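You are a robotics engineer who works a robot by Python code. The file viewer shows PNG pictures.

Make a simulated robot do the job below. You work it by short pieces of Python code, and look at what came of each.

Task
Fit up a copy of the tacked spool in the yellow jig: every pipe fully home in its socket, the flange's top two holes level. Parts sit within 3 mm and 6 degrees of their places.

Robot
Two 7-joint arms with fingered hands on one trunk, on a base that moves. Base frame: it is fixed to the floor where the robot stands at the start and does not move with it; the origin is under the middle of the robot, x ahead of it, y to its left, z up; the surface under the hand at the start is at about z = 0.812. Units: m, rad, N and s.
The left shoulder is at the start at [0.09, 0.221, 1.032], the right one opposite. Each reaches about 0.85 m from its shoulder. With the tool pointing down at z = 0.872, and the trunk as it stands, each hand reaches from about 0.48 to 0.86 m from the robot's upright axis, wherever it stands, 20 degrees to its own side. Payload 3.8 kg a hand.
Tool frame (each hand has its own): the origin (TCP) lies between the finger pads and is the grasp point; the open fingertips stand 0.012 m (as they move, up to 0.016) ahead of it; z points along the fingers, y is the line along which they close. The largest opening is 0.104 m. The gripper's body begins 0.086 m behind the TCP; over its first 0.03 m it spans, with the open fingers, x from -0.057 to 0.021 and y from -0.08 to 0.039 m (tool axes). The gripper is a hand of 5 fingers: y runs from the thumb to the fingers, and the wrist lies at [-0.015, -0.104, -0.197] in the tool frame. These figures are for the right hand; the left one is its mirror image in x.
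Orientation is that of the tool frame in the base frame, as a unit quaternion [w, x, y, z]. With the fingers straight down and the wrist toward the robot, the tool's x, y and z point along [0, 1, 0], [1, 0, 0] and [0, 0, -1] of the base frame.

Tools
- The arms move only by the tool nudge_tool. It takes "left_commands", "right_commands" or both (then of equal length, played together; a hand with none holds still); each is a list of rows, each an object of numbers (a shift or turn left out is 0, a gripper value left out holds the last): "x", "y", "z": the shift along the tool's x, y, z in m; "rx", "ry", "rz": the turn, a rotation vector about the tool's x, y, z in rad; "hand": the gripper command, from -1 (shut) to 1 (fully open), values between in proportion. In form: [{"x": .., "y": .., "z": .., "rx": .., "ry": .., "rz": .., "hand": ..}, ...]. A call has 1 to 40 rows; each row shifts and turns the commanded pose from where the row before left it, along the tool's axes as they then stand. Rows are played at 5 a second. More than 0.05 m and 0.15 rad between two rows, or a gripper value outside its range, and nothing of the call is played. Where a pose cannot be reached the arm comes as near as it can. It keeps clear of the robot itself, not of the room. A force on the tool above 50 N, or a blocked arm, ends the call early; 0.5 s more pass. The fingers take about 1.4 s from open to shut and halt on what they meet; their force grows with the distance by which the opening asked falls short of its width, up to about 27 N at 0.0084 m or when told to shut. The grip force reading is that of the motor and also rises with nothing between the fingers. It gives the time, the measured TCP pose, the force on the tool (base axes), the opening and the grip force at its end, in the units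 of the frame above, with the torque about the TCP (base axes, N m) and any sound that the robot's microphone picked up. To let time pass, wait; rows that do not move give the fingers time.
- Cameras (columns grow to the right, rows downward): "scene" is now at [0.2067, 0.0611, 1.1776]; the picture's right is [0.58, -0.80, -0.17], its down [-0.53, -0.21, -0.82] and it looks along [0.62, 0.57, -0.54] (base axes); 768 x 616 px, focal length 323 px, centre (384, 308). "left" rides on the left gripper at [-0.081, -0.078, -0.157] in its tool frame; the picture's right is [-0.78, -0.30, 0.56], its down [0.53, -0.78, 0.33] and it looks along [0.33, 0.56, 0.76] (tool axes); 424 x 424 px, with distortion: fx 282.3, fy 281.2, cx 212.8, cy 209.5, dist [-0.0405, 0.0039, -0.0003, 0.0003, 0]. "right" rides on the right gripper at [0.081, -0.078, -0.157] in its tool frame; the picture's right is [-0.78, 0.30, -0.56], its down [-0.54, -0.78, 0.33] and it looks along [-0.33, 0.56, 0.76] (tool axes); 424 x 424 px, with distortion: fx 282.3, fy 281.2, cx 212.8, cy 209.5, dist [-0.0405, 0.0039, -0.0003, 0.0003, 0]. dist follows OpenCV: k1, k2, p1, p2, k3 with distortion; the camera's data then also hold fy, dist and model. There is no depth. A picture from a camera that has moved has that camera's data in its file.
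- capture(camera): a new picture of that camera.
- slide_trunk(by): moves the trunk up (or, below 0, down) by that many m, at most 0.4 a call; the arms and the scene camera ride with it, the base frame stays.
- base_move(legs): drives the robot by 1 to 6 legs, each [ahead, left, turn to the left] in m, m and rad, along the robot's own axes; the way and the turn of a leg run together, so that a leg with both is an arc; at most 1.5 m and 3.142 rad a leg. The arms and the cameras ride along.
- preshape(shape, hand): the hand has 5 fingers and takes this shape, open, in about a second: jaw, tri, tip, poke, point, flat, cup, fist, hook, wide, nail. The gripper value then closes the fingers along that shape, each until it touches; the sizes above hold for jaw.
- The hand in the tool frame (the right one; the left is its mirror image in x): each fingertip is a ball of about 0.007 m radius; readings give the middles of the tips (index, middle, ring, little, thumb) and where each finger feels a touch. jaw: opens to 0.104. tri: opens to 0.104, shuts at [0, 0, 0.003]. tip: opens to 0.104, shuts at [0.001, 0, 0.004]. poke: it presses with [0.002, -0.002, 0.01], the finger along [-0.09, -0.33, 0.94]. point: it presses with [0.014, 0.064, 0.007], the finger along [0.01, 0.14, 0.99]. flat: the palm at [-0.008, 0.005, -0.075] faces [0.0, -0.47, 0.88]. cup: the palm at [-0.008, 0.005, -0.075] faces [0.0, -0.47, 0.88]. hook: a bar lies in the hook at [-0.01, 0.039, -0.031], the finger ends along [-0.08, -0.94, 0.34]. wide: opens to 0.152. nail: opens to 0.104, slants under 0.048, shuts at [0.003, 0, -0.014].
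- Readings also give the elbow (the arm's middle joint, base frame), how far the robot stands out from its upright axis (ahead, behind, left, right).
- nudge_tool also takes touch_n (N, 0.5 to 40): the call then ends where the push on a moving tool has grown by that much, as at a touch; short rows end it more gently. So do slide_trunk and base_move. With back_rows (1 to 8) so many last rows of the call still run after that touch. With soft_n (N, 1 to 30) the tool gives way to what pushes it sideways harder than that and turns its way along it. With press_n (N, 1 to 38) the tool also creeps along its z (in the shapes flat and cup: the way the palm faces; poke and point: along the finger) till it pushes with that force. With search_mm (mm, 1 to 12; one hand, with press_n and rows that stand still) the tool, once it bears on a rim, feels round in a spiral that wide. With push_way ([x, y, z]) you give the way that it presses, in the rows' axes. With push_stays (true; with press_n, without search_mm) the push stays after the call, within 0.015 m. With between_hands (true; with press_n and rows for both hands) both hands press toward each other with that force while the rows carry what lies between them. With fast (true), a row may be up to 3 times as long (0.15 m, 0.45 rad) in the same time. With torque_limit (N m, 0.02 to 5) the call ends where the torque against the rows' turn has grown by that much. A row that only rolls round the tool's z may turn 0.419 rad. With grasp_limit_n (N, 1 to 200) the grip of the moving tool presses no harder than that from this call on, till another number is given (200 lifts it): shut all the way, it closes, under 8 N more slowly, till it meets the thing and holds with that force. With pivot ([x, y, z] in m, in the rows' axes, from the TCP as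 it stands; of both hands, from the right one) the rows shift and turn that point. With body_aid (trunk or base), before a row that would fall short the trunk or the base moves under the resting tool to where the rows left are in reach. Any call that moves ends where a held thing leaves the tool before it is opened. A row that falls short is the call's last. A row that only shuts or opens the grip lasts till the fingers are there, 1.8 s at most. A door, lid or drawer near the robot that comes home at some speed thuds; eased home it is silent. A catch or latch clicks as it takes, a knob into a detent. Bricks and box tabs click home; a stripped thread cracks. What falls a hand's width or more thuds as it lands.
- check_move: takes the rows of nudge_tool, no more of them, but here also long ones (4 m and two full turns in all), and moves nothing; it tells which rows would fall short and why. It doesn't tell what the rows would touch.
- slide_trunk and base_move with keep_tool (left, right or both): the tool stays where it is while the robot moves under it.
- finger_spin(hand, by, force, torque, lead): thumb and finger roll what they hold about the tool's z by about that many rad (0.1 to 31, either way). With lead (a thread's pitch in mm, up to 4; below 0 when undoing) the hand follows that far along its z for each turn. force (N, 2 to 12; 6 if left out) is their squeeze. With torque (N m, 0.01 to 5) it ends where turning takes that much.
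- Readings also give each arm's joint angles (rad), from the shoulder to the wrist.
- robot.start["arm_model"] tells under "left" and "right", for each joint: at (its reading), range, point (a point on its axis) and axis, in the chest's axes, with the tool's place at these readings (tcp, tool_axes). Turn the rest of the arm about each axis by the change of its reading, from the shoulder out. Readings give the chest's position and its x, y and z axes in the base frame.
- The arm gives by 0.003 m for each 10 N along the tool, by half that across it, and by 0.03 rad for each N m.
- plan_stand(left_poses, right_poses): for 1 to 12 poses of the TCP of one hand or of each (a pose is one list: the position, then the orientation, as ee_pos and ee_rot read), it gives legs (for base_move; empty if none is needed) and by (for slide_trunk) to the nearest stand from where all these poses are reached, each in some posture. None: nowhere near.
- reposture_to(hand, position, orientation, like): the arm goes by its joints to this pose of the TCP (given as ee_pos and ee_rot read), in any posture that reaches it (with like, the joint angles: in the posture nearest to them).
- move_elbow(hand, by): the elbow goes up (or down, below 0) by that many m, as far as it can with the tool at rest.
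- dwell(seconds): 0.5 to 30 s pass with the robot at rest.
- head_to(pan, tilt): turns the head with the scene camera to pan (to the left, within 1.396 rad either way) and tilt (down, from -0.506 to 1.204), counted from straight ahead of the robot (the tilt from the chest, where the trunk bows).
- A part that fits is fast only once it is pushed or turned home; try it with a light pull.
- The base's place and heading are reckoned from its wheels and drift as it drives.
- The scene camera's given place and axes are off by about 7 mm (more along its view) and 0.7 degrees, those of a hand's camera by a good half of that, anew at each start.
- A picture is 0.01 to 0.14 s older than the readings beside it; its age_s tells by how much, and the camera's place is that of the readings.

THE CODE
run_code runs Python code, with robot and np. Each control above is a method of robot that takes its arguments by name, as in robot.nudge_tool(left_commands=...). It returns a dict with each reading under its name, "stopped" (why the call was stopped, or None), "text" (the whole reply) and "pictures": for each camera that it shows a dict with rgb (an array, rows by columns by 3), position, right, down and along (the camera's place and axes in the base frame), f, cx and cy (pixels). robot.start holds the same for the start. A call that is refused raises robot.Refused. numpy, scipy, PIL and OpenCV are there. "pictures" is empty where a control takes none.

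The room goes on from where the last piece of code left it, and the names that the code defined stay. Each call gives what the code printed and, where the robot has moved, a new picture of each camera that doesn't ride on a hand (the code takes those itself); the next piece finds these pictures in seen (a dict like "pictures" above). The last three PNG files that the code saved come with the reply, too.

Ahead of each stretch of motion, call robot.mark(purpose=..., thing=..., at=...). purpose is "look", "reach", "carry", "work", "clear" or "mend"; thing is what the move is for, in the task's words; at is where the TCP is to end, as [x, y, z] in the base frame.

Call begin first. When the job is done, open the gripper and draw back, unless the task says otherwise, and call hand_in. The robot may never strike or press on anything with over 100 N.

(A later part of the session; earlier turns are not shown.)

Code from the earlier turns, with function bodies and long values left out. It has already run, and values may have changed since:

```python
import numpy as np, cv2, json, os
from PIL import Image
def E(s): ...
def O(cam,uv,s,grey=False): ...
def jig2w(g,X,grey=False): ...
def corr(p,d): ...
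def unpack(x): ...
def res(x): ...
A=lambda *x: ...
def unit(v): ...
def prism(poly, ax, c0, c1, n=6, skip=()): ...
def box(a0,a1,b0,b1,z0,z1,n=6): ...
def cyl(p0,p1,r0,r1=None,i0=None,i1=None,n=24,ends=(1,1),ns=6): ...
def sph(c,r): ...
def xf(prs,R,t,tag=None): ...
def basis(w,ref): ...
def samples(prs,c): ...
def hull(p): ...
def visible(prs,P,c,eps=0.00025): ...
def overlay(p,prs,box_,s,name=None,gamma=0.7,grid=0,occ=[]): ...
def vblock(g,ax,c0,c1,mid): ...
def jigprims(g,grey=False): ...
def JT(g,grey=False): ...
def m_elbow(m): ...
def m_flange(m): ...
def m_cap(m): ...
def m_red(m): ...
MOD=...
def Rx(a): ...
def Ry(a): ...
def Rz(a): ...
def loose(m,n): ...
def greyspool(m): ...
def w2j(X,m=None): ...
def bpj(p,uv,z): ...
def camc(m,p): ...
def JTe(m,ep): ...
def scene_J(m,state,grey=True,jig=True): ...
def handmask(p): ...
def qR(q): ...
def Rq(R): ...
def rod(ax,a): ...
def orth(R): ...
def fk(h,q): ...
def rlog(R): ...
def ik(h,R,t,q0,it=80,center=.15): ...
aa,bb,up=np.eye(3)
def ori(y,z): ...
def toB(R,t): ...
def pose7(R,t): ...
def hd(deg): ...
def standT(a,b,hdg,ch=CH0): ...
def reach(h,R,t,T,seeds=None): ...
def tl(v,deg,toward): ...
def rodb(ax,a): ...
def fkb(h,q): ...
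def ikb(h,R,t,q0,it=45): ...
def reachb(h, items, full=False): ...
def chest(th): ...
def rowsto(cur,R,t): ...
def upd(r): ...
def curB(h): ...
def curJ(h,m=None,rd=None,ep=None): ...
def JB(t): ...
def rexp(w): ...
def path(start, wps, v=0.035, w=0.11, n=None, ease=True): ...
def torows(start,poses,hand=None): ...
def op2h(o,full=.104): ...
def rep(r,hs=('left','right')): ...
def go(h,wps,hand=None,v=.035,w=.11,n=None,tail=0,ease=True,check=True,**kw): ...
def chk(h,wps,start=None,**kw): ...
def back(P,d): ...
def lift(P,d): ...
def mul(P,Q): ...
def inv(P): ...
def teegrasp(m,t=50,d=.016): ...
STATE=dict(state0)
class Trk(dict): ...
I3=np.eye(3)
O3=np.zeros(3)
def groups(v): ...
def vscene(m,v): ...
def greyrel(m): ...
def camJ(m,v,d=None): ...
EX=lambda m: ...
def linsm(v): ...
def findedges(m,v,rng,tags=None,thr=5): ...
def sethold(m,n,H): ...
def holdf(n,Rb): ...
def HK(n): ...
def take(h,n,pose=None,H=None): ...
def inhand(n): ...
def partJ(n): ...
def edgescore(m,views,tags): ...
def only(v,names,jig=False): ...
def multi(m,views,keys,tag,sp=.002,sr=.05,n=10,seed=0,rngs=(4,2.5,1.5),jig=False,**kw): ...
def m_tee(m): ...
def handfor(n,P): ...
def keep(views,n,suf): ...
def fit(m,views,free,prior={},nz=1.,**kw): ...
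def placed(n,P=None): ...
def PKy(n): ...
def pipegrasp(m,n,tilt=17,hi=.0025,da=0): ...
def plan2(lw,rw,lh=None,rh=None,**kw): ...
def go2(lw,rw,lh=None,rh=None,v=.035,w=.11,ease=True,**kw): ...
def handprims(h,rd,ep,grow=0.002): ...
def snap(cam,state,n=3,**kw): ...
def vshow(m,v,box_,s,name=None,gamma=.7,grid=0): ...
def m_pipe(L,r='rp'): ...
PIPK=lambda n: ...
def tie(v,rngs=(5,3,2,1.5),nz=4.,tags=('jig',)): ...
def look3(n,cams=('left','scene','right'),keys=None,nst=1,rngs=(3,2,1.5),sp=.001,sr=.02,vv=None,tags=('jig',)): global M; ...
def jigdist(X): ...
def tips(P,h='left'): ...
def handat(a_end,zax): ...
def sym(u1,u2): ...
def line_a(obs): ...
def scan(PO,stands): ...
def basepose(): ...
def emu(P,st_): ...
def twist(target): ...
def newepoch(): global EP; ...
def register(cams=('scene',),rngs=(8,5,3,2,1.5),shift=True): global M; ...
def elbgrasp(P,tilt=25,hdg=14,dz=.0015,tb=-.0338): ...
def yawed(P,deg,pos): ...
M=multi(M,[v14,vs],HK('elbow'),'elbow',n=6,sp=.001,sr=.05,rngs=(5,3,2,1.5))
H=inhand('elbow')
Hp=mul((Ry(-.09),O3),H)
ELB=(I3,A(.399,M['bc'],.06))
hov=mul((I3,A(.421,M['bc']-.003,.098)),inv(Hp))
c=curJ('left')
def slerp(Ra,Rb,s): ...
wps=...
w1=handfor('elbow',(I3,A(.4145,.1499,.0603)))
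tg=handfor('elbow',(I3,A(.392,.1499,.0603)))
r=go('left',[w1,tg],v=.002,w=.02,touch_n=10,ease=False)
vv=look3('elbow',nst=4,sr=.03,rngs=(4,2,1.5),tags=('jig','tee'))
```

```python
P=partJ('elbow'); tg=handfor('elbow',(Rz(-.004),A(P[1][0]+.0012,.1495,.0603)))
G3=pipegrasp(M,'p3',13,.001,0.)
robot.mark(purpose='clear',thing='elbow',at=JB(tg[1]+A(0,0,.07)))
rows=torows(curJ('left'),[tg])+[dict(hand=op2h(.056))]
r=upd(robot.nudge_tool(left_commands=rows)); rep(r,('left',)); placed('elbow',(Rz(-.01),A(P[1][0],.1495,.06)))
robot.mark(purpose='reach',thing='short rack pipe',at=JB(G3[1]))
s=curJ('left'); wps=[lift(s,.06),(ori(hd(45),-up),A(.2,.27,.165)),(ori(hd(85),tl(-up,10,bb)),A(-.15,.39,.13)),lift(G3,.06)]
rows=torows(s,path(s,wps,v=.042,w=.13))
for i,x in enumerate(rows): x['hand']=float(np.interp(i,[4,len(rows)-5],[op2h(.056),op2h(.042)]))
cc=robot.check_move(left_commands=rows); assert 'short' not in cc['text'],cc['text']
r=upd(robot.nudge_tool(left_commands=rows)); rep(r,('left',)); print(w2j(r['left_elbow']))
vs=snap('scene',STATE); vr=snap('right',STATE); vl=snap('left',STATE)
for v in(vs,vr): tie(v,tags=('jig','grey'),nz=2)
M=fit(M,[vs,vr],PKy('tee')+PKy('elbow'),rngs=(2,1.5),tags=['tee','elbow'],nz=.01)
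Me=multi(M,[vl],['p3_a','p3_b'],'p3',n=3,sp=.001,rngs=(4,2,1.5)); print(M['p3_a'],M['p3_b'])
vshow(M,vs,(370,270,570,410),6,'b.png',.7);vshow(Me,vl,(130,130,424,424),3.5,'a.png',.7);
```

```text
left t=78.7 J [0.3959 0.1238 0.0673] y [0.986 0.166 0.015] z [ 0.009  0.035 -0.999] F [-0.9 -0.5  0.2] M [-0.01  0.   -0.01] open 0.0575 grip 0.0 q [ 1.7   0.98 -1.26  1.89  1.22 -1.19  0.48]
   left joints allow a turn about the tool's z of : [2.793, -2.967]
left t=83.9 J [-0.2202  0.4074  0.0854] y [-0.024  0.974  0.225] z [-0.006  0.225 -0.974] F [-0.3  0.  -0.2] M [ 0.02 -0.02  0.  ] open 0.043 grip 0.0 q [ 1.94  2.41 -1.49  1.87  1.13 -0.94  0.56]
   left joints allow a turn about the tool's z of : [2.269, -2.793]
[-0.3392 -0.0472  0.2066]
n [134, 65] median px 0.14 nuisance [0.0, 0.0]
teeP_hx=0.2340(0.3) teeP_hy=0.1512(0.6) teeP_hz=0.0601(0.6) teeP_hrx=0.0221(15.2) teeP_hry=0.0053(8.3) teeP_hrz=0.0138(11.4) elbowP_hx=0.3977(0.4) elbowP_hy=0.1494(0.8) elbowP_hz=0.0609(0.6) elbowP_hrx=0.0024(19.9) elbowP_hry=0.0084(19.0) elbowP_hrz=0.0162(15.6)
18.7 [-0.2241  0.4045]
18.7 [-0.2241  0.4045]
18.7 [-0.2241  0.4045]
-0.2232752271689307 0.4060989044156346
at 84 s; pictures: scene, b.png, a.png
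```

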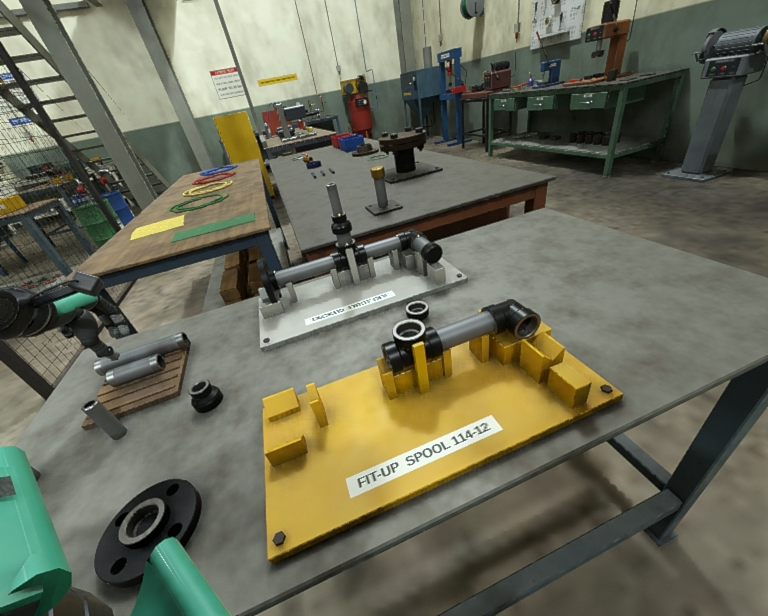

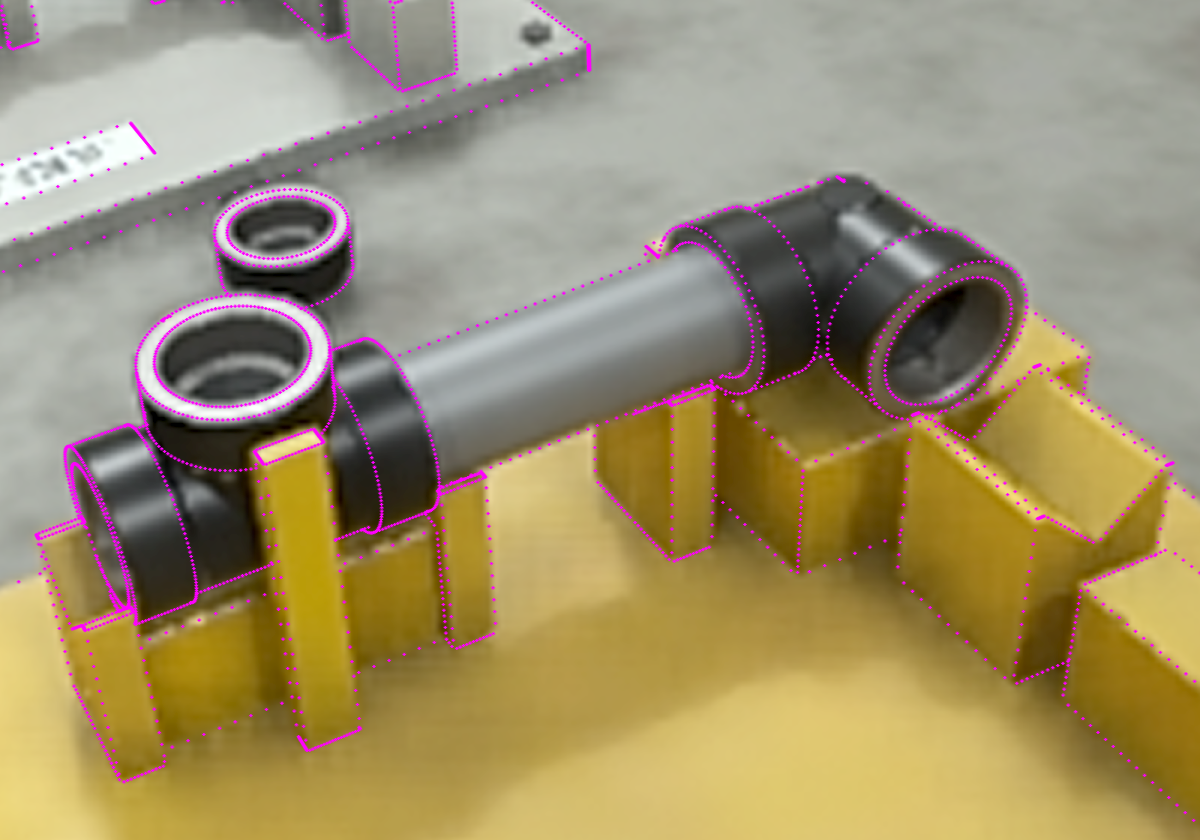

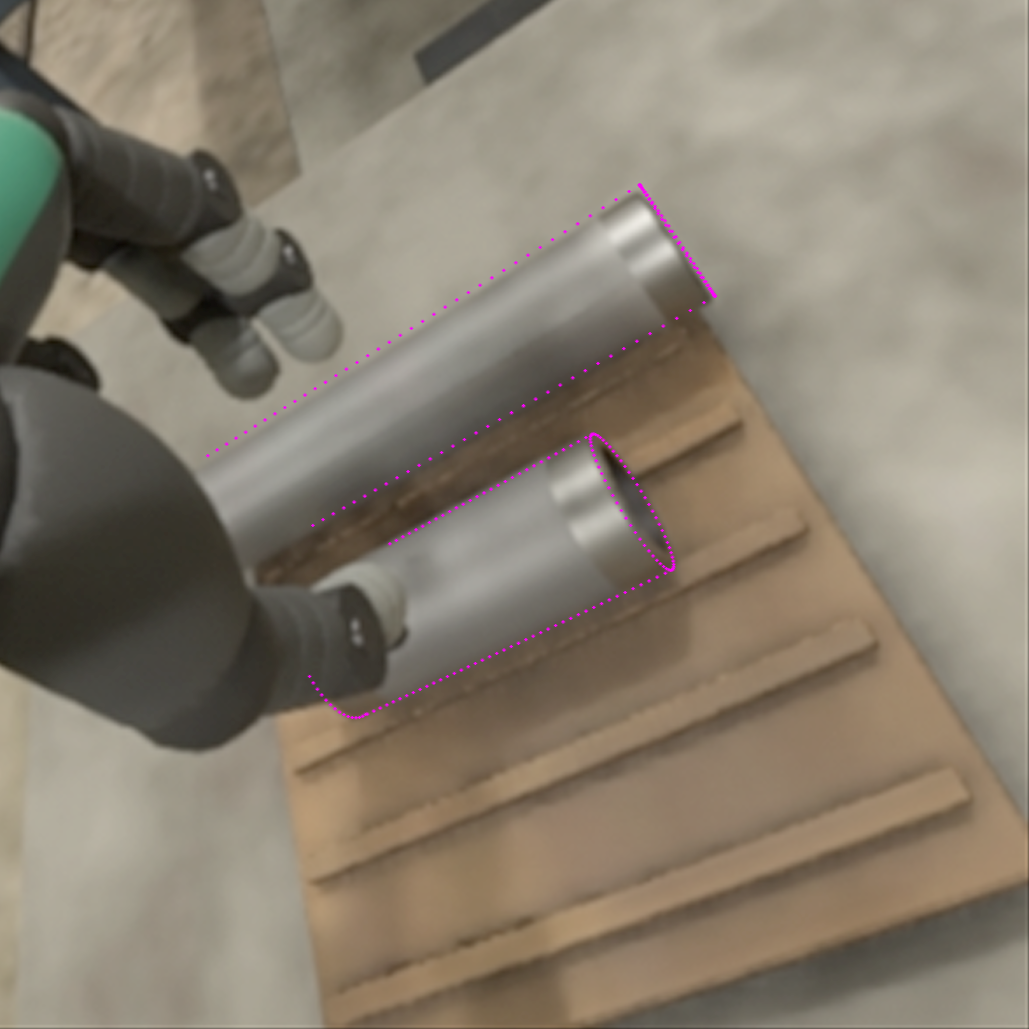

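```python
G3=pipegrasp(Me,'p3',14,.0015,0.); G3=(G3[0],G3[1]-.001*G3[0][:,1])
r=go('left',[lift(G3,.026)],v=.025); print('err',curJ('left')[1]-lift(G3,.026)[1])
r=go('left',[G3],v=.006,touch_n=3,ease=False); print('err',curJ('left')[1]-G3[1])
if not r['stopped'] and np.linalg.norm(curJ('left')[1]-G3[1])<.003:
    r=upd(robot.nudge_tool(left_commands=[dict(hand=-1.),dict(x=0.)])); rep(r,('left',)); print(r['left_fingertips'])
take('left','p3',pose=loose(Me,'p3'))
vl=snap('left',STATE); M=multi(M,[vl],['p3_hx','p3_hy','p3_hrz'],'p3',n=3); print(inhand('p3'))
vshow(M,vl,(130,130,424,424),3.5,'a.png',.7);
```

```text
left t=85.1 J [-0.224   0.4017  0.0451] y [-0.024  0.969  0.246] z [-0.011  0.246 -0.969] F [-0.2  0.5  0.6] M [-0.01 -0.03  0.01] open 0.043 grip 0.1 q [ 1.96  2.46 -1.6   1.9   1.05 -0.84  0.6 ]
   left joints allow a turn about the tool's z of : [2.618, -2.618]
err [ 0.     -0.0006 -0.0022]
left t=86.4 J [-0.2257  0.4023  0.0211] y [-0.035  0.97   0.239] z [-0.005  0.239 -0.971] F [0.1 0.2 0.3] M [-0.    0.02  0.04] open 0.043 grip 0.1 q [ 1.98  2.46 -1.67  1.89  1.   -0.79  0.64]
   left joints allow a turn about the tool's z of : [3.142, -2.618]
err [-0.0016  0.     -0.0002]
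left t=87.9 J [-0.2257  0.4021  0.0212] y [-0.035  0.97   0.239] z [-0.005  0.239 -0.971] F [-0.1 -0.1 -0.7] M [-0.01  0.03 -0.01] open 0.0282 grip 26.8 q [ 1.98  2.46 -1.67  1.89  1.   -0.79  0.64]
   left_mean force : [0.29, 0.21, 0.37]
   left_touch : [[-0.0097, 0.0189, 0.0045], [0.0093, 0.0201, 0.0039], None, None, [-0.0002, -0.0142, 0.0042]]
   right_mean force : [-0.22, 0.02, -0.17]
   left joints allow a turn about the tool's z of : [3.142, -2.618]
[[-0.0093, 0.0229, 0.0044], [0.0086, 0.0232, 0.0032], [0.0242, -0.0069, -0.0592], [0.0358, -0.0082, -0.0648], [0.0002, -0.0192, 0.003]]
12.6 [-0.002   0.0006 -0.0045]
9.3 [ 0.0033  0.0006 -0.0038]
4.7 [ 0.0035  0.0019 -0.1287]
(array([[ 0.0024, -0.0027, -1.    ],
       [-0.2391,  0.971 , -0.0032],
       [ 0.971 ,  0.2392,  0.0017]]), array([-0.002 ,  0.0006,  0.005 ]))
at 88 s; pictures: scene, a.png
```

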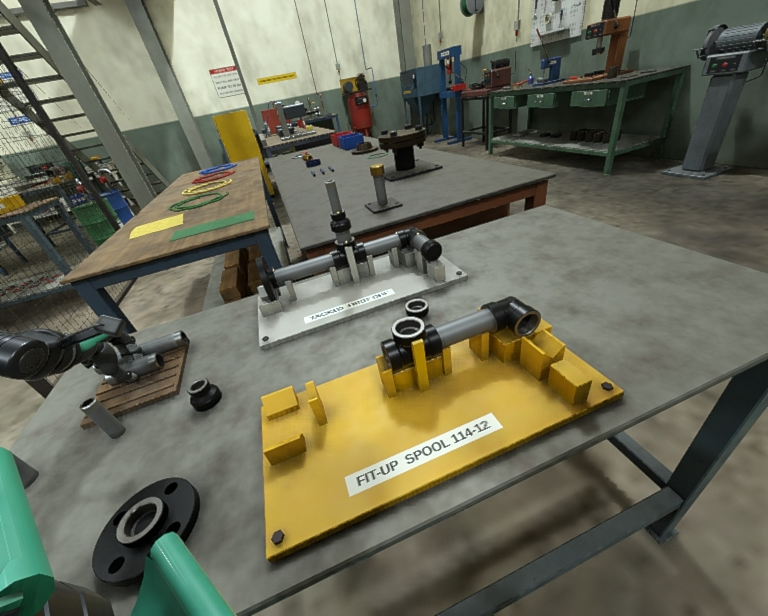

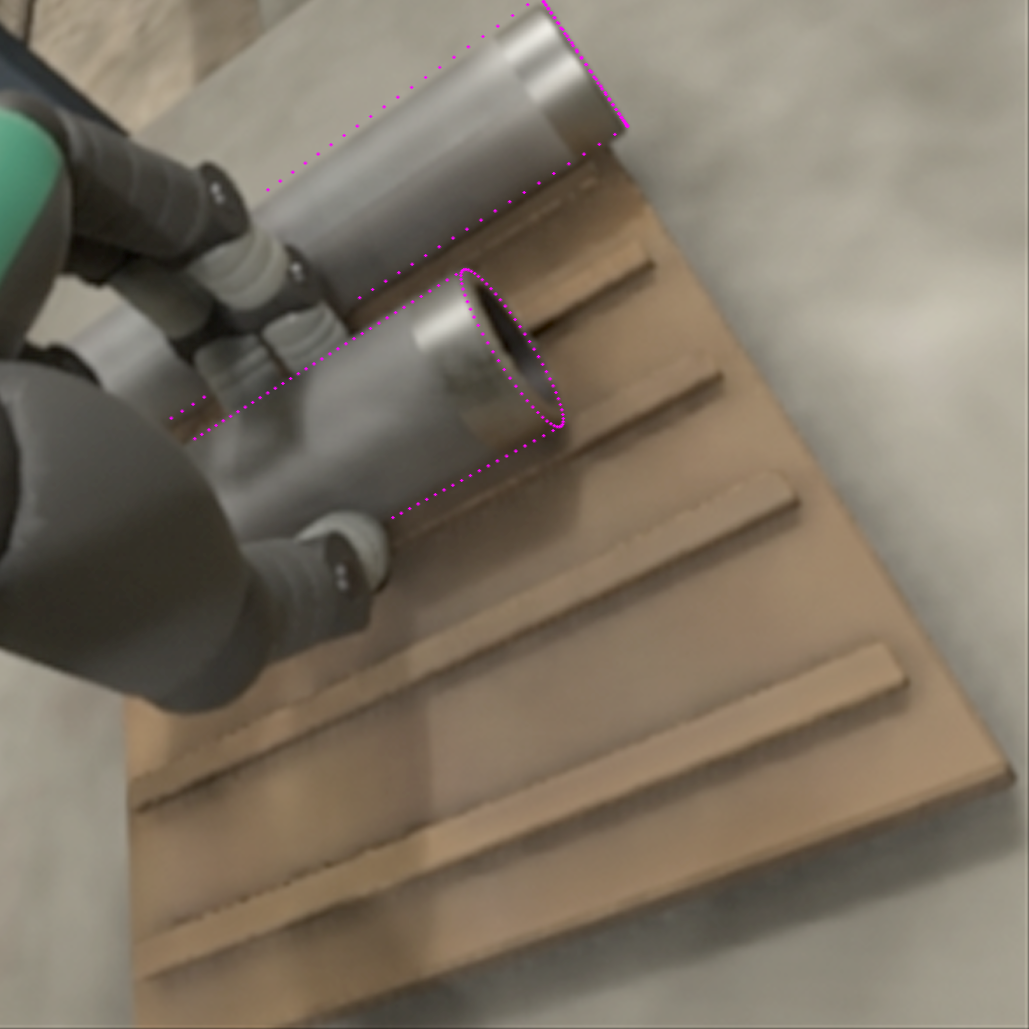

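```python
R0=ori(aa,-up); hov=(R0,A(.399,.066,.092))
robot.mark(purpose='carry',thing='short pipe for the elbow',at=JB([.399,.066,.066]))
c=curJ('left')
r=go('left',[lift(c,.055),(ori(hd(75),tl(-up,8,bb)),A(-.08,.33,.135)),(ori(hd(25),-up),A(.25,.15,.16)),(R0,hov[1]+A(-.008,0.003,.04)),hov],v=.042,w=.13); print(r['left_fingertips'],w2j(r['left_elbow']))
vv=look3('p3',keys=PIPK('p3'),nst=6,tags=('jig','tee','elbow'),rngs=(4,2,1.5))
vshow(M,vv[0],(100,120,424,424),3.3,'a.png',.6); vshow(M,vv[1],(470,270,620,420),7,'b.png',.6);vshow(M,vv[2],(50,30,170,170),7,'c.png',.6);
```

```text
left t=92.8 J [0.3989 0.0643 0.0904] y [ 1.    -0.001 -0.005] z [-0.005 -0.003 -1.   ] F [ 0.7  0.1 -1.7] M [ 0.01 -0.01  0.03] open 0.0245 grip 26.7 q [ 1.74  0.91 -1.22  1.93  1.34 -1.25  0.41]
   left_touch : [[-0.0088, 0.018, 0.0037], [0.0094, 0.0182, 0.0035], None, None, [0.0002, -0.0142, 0.0039]]
   left joints allow a turn about the tool's z of : [2.967, -2.967]
[[-0.0091, 0.022, 0.0038], [0.0088, 0.0223, 0.0036], [0.0241, -0.0049, -0.0657], [0.0365, -0.0061, -0.0717], [0.0002, -0.0192, 0.003]] [-0.0089  0.1813  0.2011]
65.8 [-0.0046 -0.0007  0.0051 -0.001   0.0039]
65.8 [-0.0046 -0.0007  0.0051 -0.0011  0.0039]
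65.8 [-0.0046 -0.0007  0.0051 -0.0011  0.0039]
65.8 [-0.0046 -0.0007  0.0051 -0.0012  0.0041]
p3 at [0.3981 0.0596 0.0853] axes x [-0.2436  0.0004 -0.9699] z [-0.0123 -0.9999  0.0027]
   view shift (J, mm) left [-1.2 -0.3  0.7] [ 1.7  3.6 -1.8]
   view shift (J, mm) scene [ 0.1 -0.2  0.2] [-0.1  0.3  0.5]
   view shift (J, mm) right [ 0.   0.2 -0.5] [0.5 0.9 0.5]
at 93 s; pictures: scene, a.png, b.png, c.png
```

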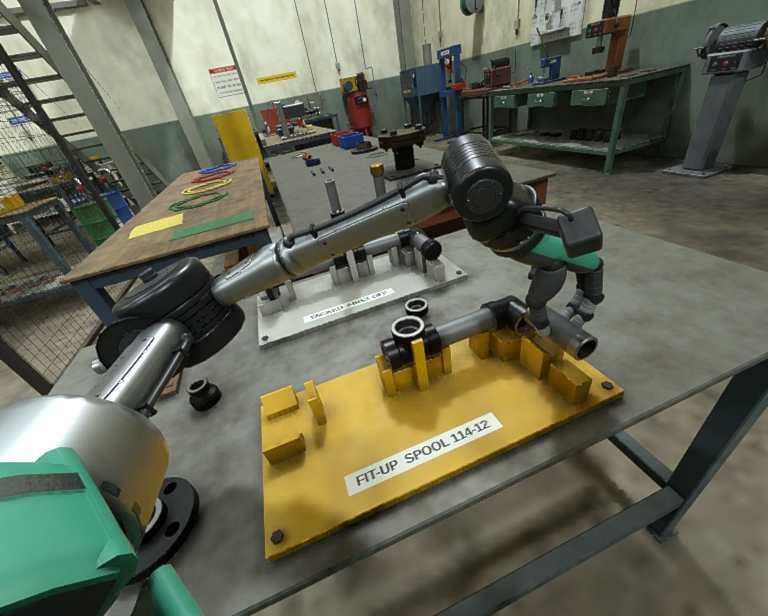

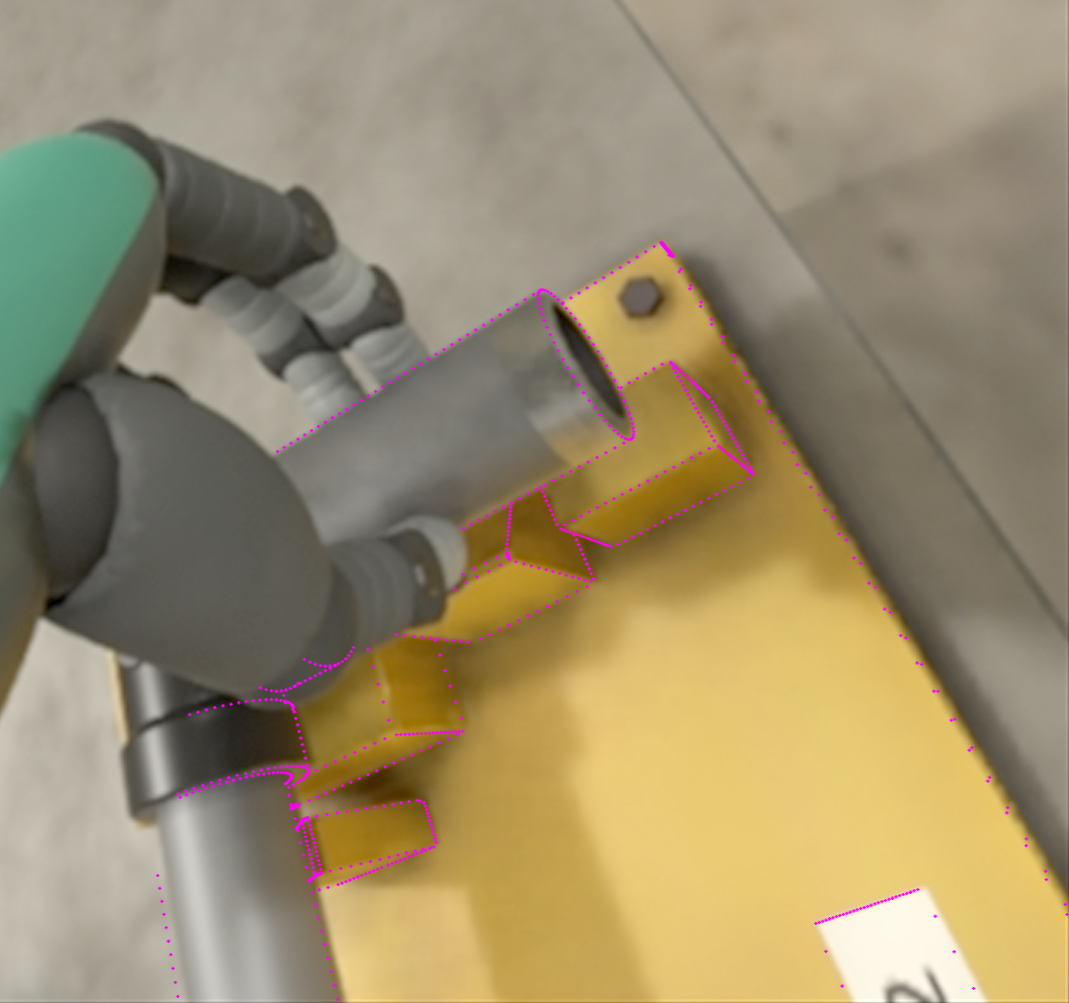

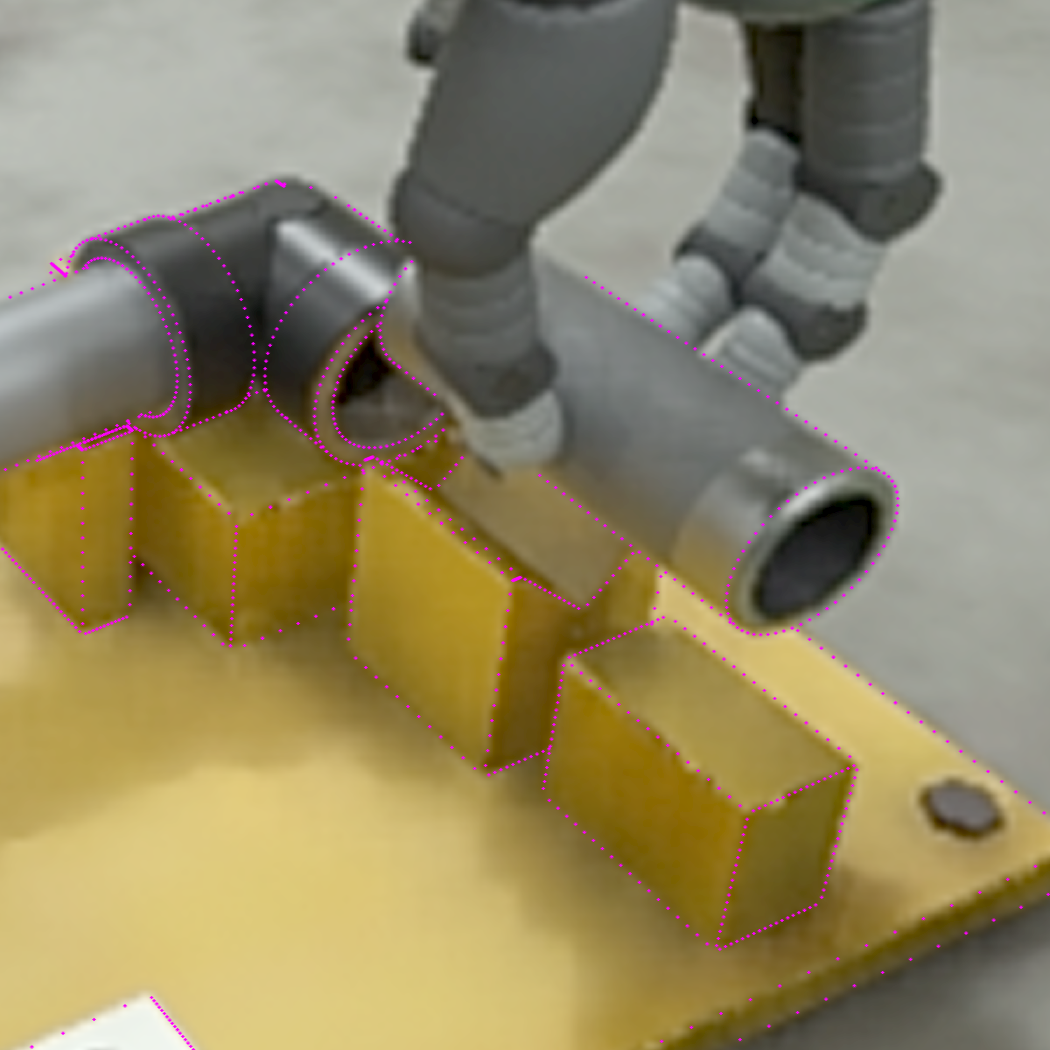

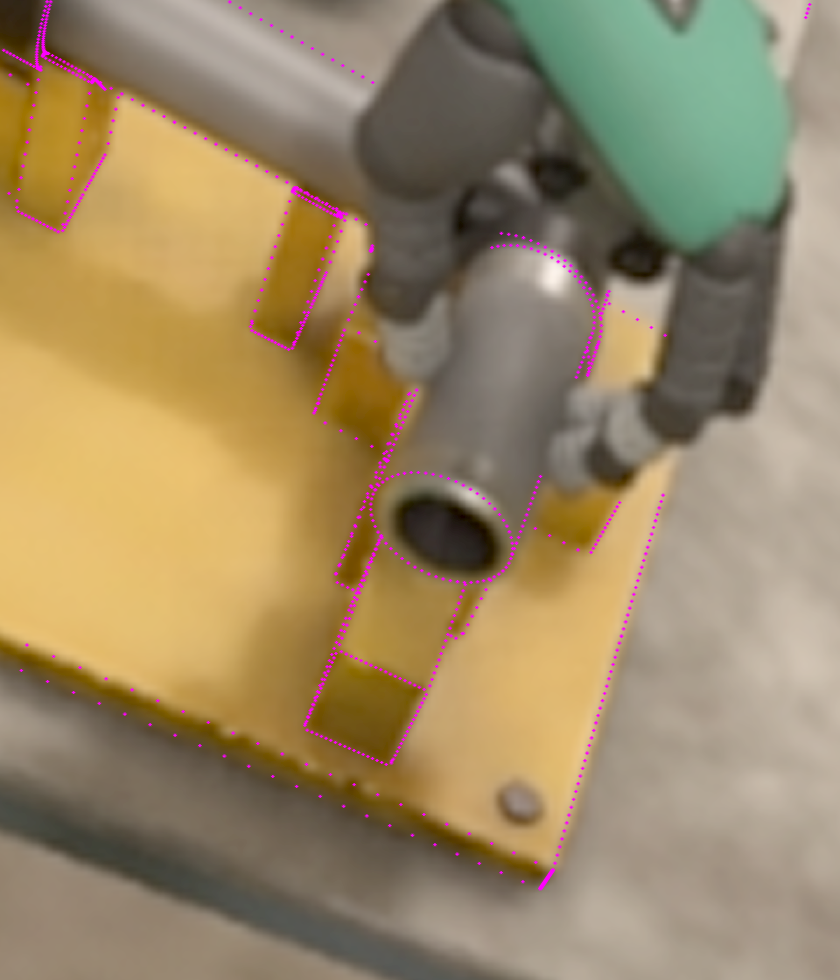

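```python
def alignR(n,axis):
    P=partJ(n); z=P[0][:,2]; w=np.cross(z,axis); return rexp(w/(np.linalg.norm(w)+1e-12)*np.arctan2(np.linalg.norm(w),z@axis))@P[0]
R3=alignR('p3',-bb)
r=go('left',[handfor('p3',(R3,A(.3988,.0635,.069))),handfor('p3',(R3,A(.3988,.0645,.0595)))],v=.004,w=.03,touch_n=3,ease=False)
vv=look3('p3',keys=PIPK('p3'),nst=3,tags=('jig','tee','elbow'),rngs=(4,2,1.5))
vshow(M,vv[1],(480,280,610,410),7,'b.png',.6);
```

```text
STOPPED stopped in row 7 (left hand): the force on the tool changed by as much as was asked; the commanded pose now lies on the row's line, as far along as the tool got
left t=95.0 J [0.3995 0.069  0.0676] y [1.    0.006 0.001] z [ 0.001  0.004 -1.   ] F [-0.9 -0.  -1.7] M [-0.03 -0.01  0.01] open 0.0243 grip 26.8 q [ 1.7   0.93 -1.23  1.94  1.3  -1.2   0.42]
   left_touch : [[-0.0076, 0.0162, 0.0039], [0.0081, 0.0182, 0.0045], None, None, [0.0008, -0.0147, 0.0035]]
   left joints allow a turn about the tool's z of : [2.967, -2.967]
   stopped in row 7 (left hand) : the force on the tool changed by as much as was asked; the commanded pose now lies on the row's line, as far along as the tool got
53.5 [-0.0044 -0.0012  0.006   0.054   0.0169]
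53.5 [-0.0044 -0.0012  0.006   0.0542  0.0163]
53.5 [-0.0044 -0.0012  0.006   0.0523  0.0192]
p3 at [0.3983 0.0646 0.0615] axes x [-0.2383  0.0624 -0.9692] z [-0.019  -0.998  -0.0596]
   view shift (J, mm) left [-0.8 -0.4  0.8] [ 2.1  1.5 -2. ]
   view shift (J, mm) scene [ 0.1 -0.2  0.2] [-0.1  0.6  0.4]
   view shift (J, mm) right [ 0.2  0.3 -0.5] [0.5 0.8 0.4]
at 95 s; pictures: scene, b.png
```

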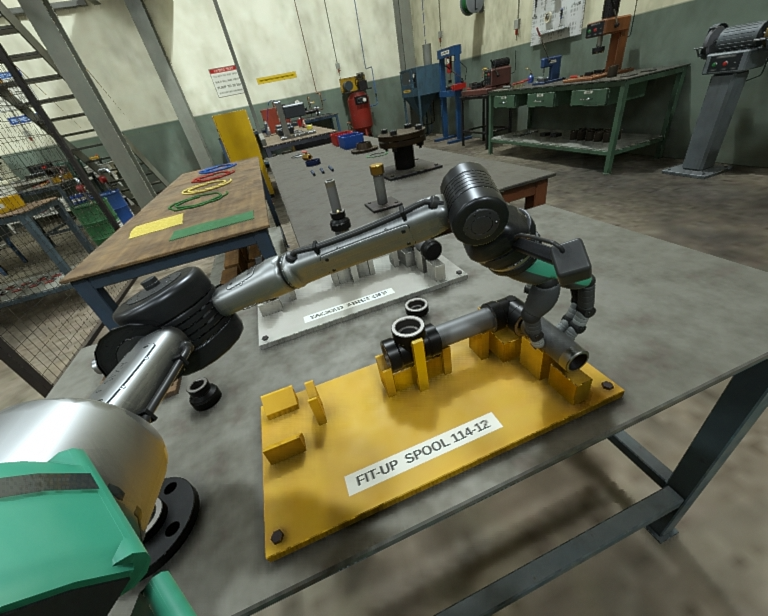

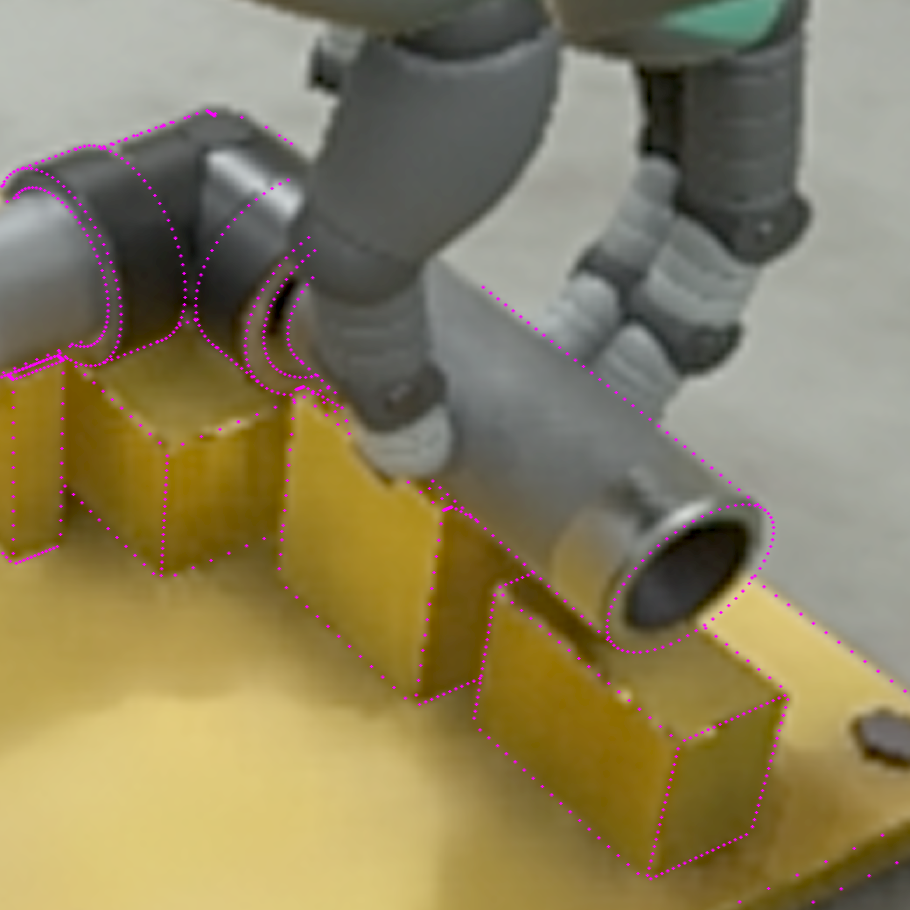

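```python
M0=dict(M); M0.update(p3_hry=0.,p3_hz=.0055,p3_hrz=.004)
M0=multi(M0,vv,['p3_hx','p3_hy','p3_hz','p3_hrz'],'p3',n=3,jig=True); Mt=M; M=M0; print(partJ('p3'))
a=vshow(M,vv[0],(170,180,330,340),4,None,.6); b=vshow(Mt,vv[0],(170,180,330,340),4,None,.6); Image.fromarray(np.hstack([a,b])).save('a.png')
a=vshow(M,vv[1],(510,300,600,390),7,None,.6); b=vshow(Mt,vv[1],(510,300,600,390),7,None,.6); Image.fromarray(np.hstack([a,b])).save('b.png')
a=vshow(M,vv[2],(80,60,160,140),8,None,.6); b=vshow(Mt,vv[2],(80,60,160,140),8,None,.6); Image.fromarray(np.hstack([a,b])).save('c.png')
```

```text
54.4 [-0.0041 -0.0015  0.0054  0.0458]
54.4 [-0.0041 -0.0015  0.0054  0.0444]
52.3 [-0.0028 -0.0008  0.0066  0.0415]
(array([[-0.2382,  0.97  , -0.0479],
       [ 0.017 , -0.0452, -0.9988],
       [-0.9711, -0.2387, -0.0057]]), array([0.398 , 0.0649, 0.0621]))
at 95 s; pictures: a.png, b.png, c.png
```

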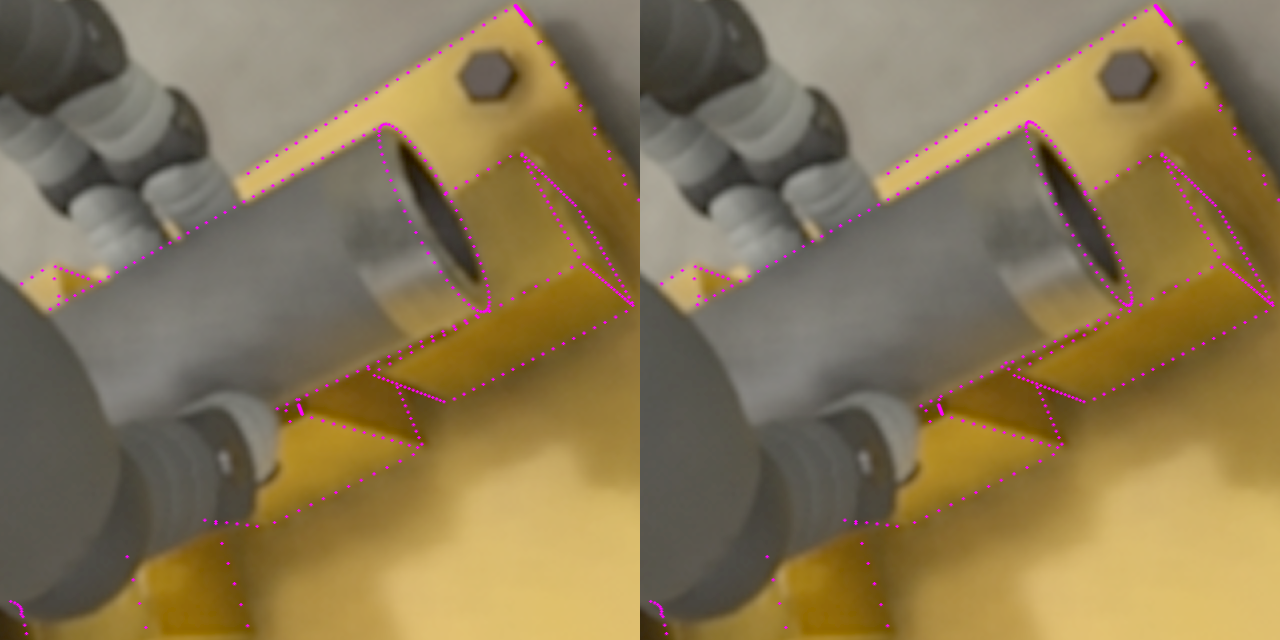

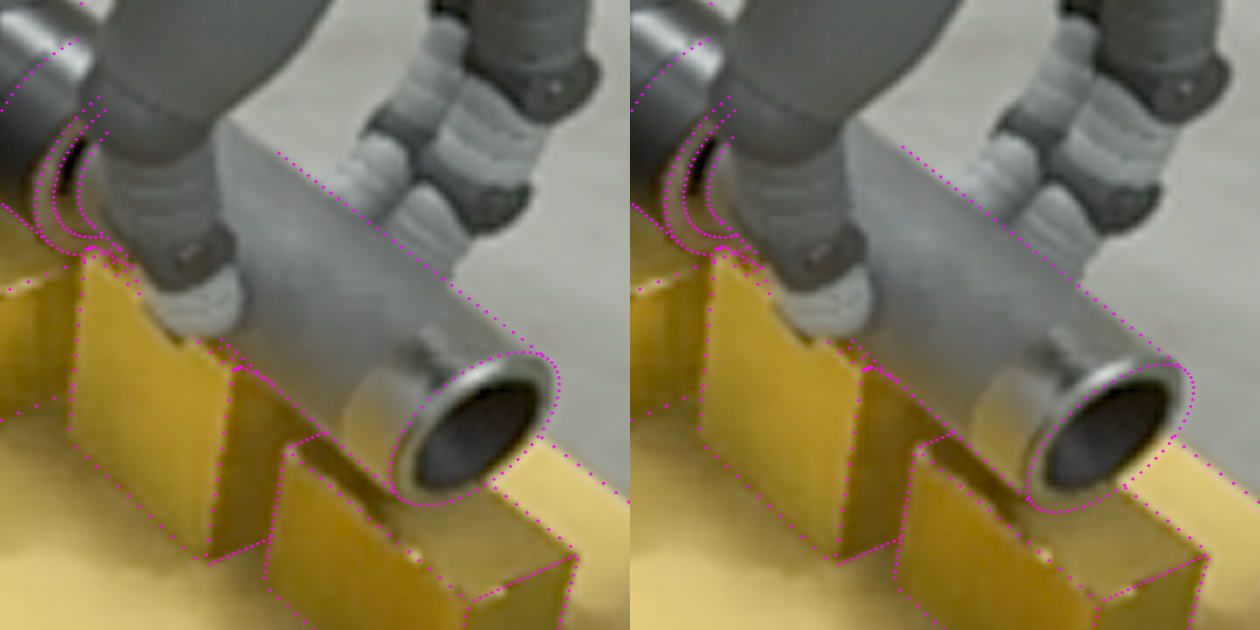

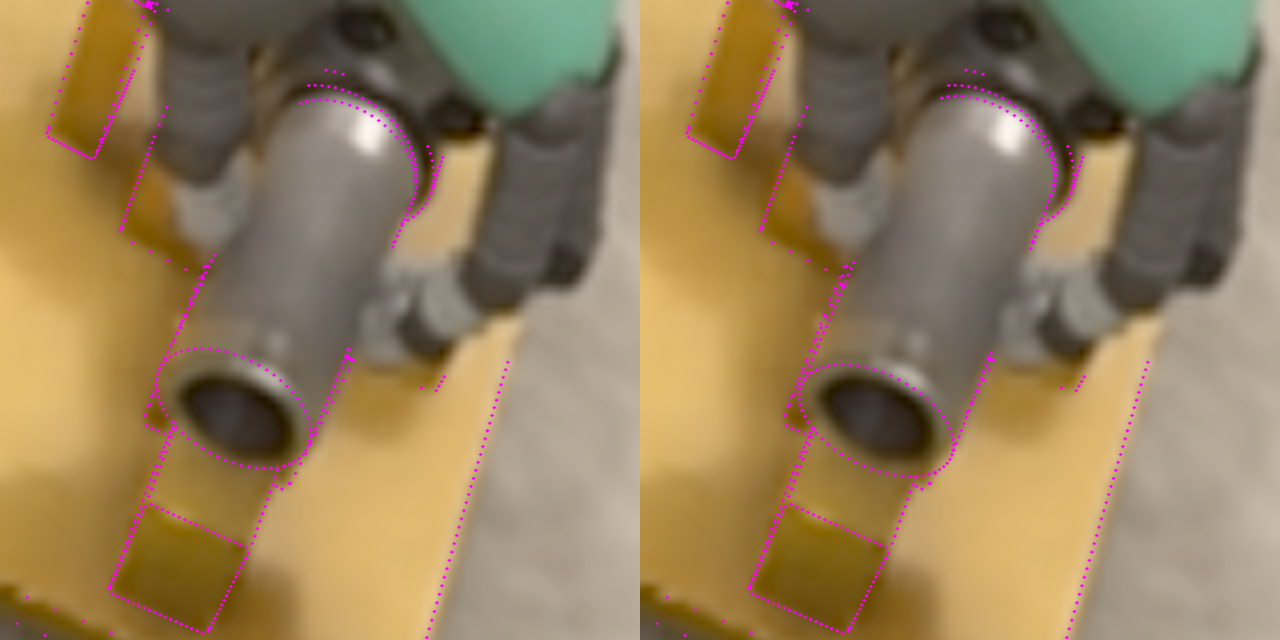

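```python
def m_pipe(L,r='rp',ri=.0133): return lambda m:[cyl((0,0,-m[L]/2+.001),(0,0,m[L]/2-.001),m[r],ns=14,n=20),dict(cyl((0,0,-m[L]/2),(0,0,m[L]/2),ri,ns=0,n=20),ghost=1)]
MOD.update(p1=m_pipe('L1'),p2=m_pipe('L2'),p3=m_pipe('L3'),p4=m_pipe('L4'),p5=m_pipe('L5','rq',.0079))
M=multi(M,vv,PIPK('p3'),'p3',n=3,jig=True); P=partJ('p3'); print(P)
R3=alignR('p3',-bb); R3=slerp(P[0],R3,.7)
robot.mark(purpose='work',thing='short pipe into the elbow',at=JB([.399,.087,.066]))
r=go('left',[handfor('p3',(R3,A(.3986,.0665,.0603))),handfor('p3',(R3,A(.3986,.091,.0603)))],v=.002,w=.02,touch_n=9,ease=False)
vv=look3('p3',keys=PIPK('p3'),nst=4,tags=('jig','tee','elbow'),rngs=(4,2,1.5),sp=.002)
M=fit(M,vv,PKy('elbow'),rngs=(2,1.5),tags=['elbow'],nz=.01)
vshow(M,vv[1],(470,280,610,410),7,'b.png',.6);vshow(M,vv[2],(70,40,170,140),8,'c.png',.6);vshow(M,vv[0],(130,170,350,400),4,'a.png',.6);
```

```text
62.1 [-0.0039 -0.0012  0.0061  0.0131  0.0388]
62.1 [-0.0039 -0.0012  0.0061  0.013   0.0389]
42.8 [-0.0041 -0.0026  0.0046 -0.0056  0.092 ]
(array([[-0.2381,  0.9704, -0.0409],
       [ 0.028 , -0.0352, -0.999 ],
       [-0.9708, -0.239 , -0.0188]]), array([0.3984, 0.0651, 0.0615]))
STOPPED stopped in row 14 (left hand): the force on the tool changed by as much as was asked; the commanded pose now lies on the row's line, as far along as the tool got
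left t=98.4 J [0.3985 0.0877 0.0673] y [ 1.     0.03  -0.008] z [-0.008 -0.011 -1.   ] F [-1.7 -3.3  0.8] M [-0.01 -0.02 -0.13] open 0.0242 grip 26.9 q [ 1.69  0.94 -1.22  1.9   1.32 -1.2   0.38]
   left_touch : [[-0.008, 0.0169, 0.0045], [0.0089, 0.0168, 0.0039], None, None, [-0.0007, -0.0156, 0.0041]]
   left joints allow a turn about the tool's z of : [2.793, -2.967]
   stopped in row 14 (left hand) : the force on the tool changed by as much as was asked; the commanded pose now lies on the row's line, as far along as the tool got
56.5 [-0.0048  0.0006  0.0061 -0.0198  0.0139]
54.4 [-0.0048  0.0006  0.006  -0.0195  0.0135]
54.4 [-0.0048  0.0005  0.006  -0.0194  0.0135]
14.2 [-0.0043 -0.0038  0.0023  0.0813  0.0543]
p3 at [0.3992 0.0829 0.0613] axes x [-0.2462 -0.0302 -0.9688] z [ 0.0085 -0.9995  0.029 ]
   view shift (J, mm) left [-1.1 -0.1  0.6] [ 1.5  1.2 -0.6]
   view shift (J, mm) scene [0.1 0.  0. ] [-0.1  0.4  0.6]
   view shift (J, mm) right [-0.1 -0.1 -0.6] [-1.7 -0.3 -1.5]
n [8, 22, 1] median px 0.20 nuisance [0.0, 0.0, 0.0]
elbowP_hx=0.3969(0.9) elbowP_hy=0.1505(1.1) elbowP_hz=0.0612(1.2) elbowP_hrx=0.0177(35.3) elbowP_hry=0.0010(39.2) elbowP_hrz=0.0867(29.3)
at 98 s; pictures: scene, b.png, c.png, a.png
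```

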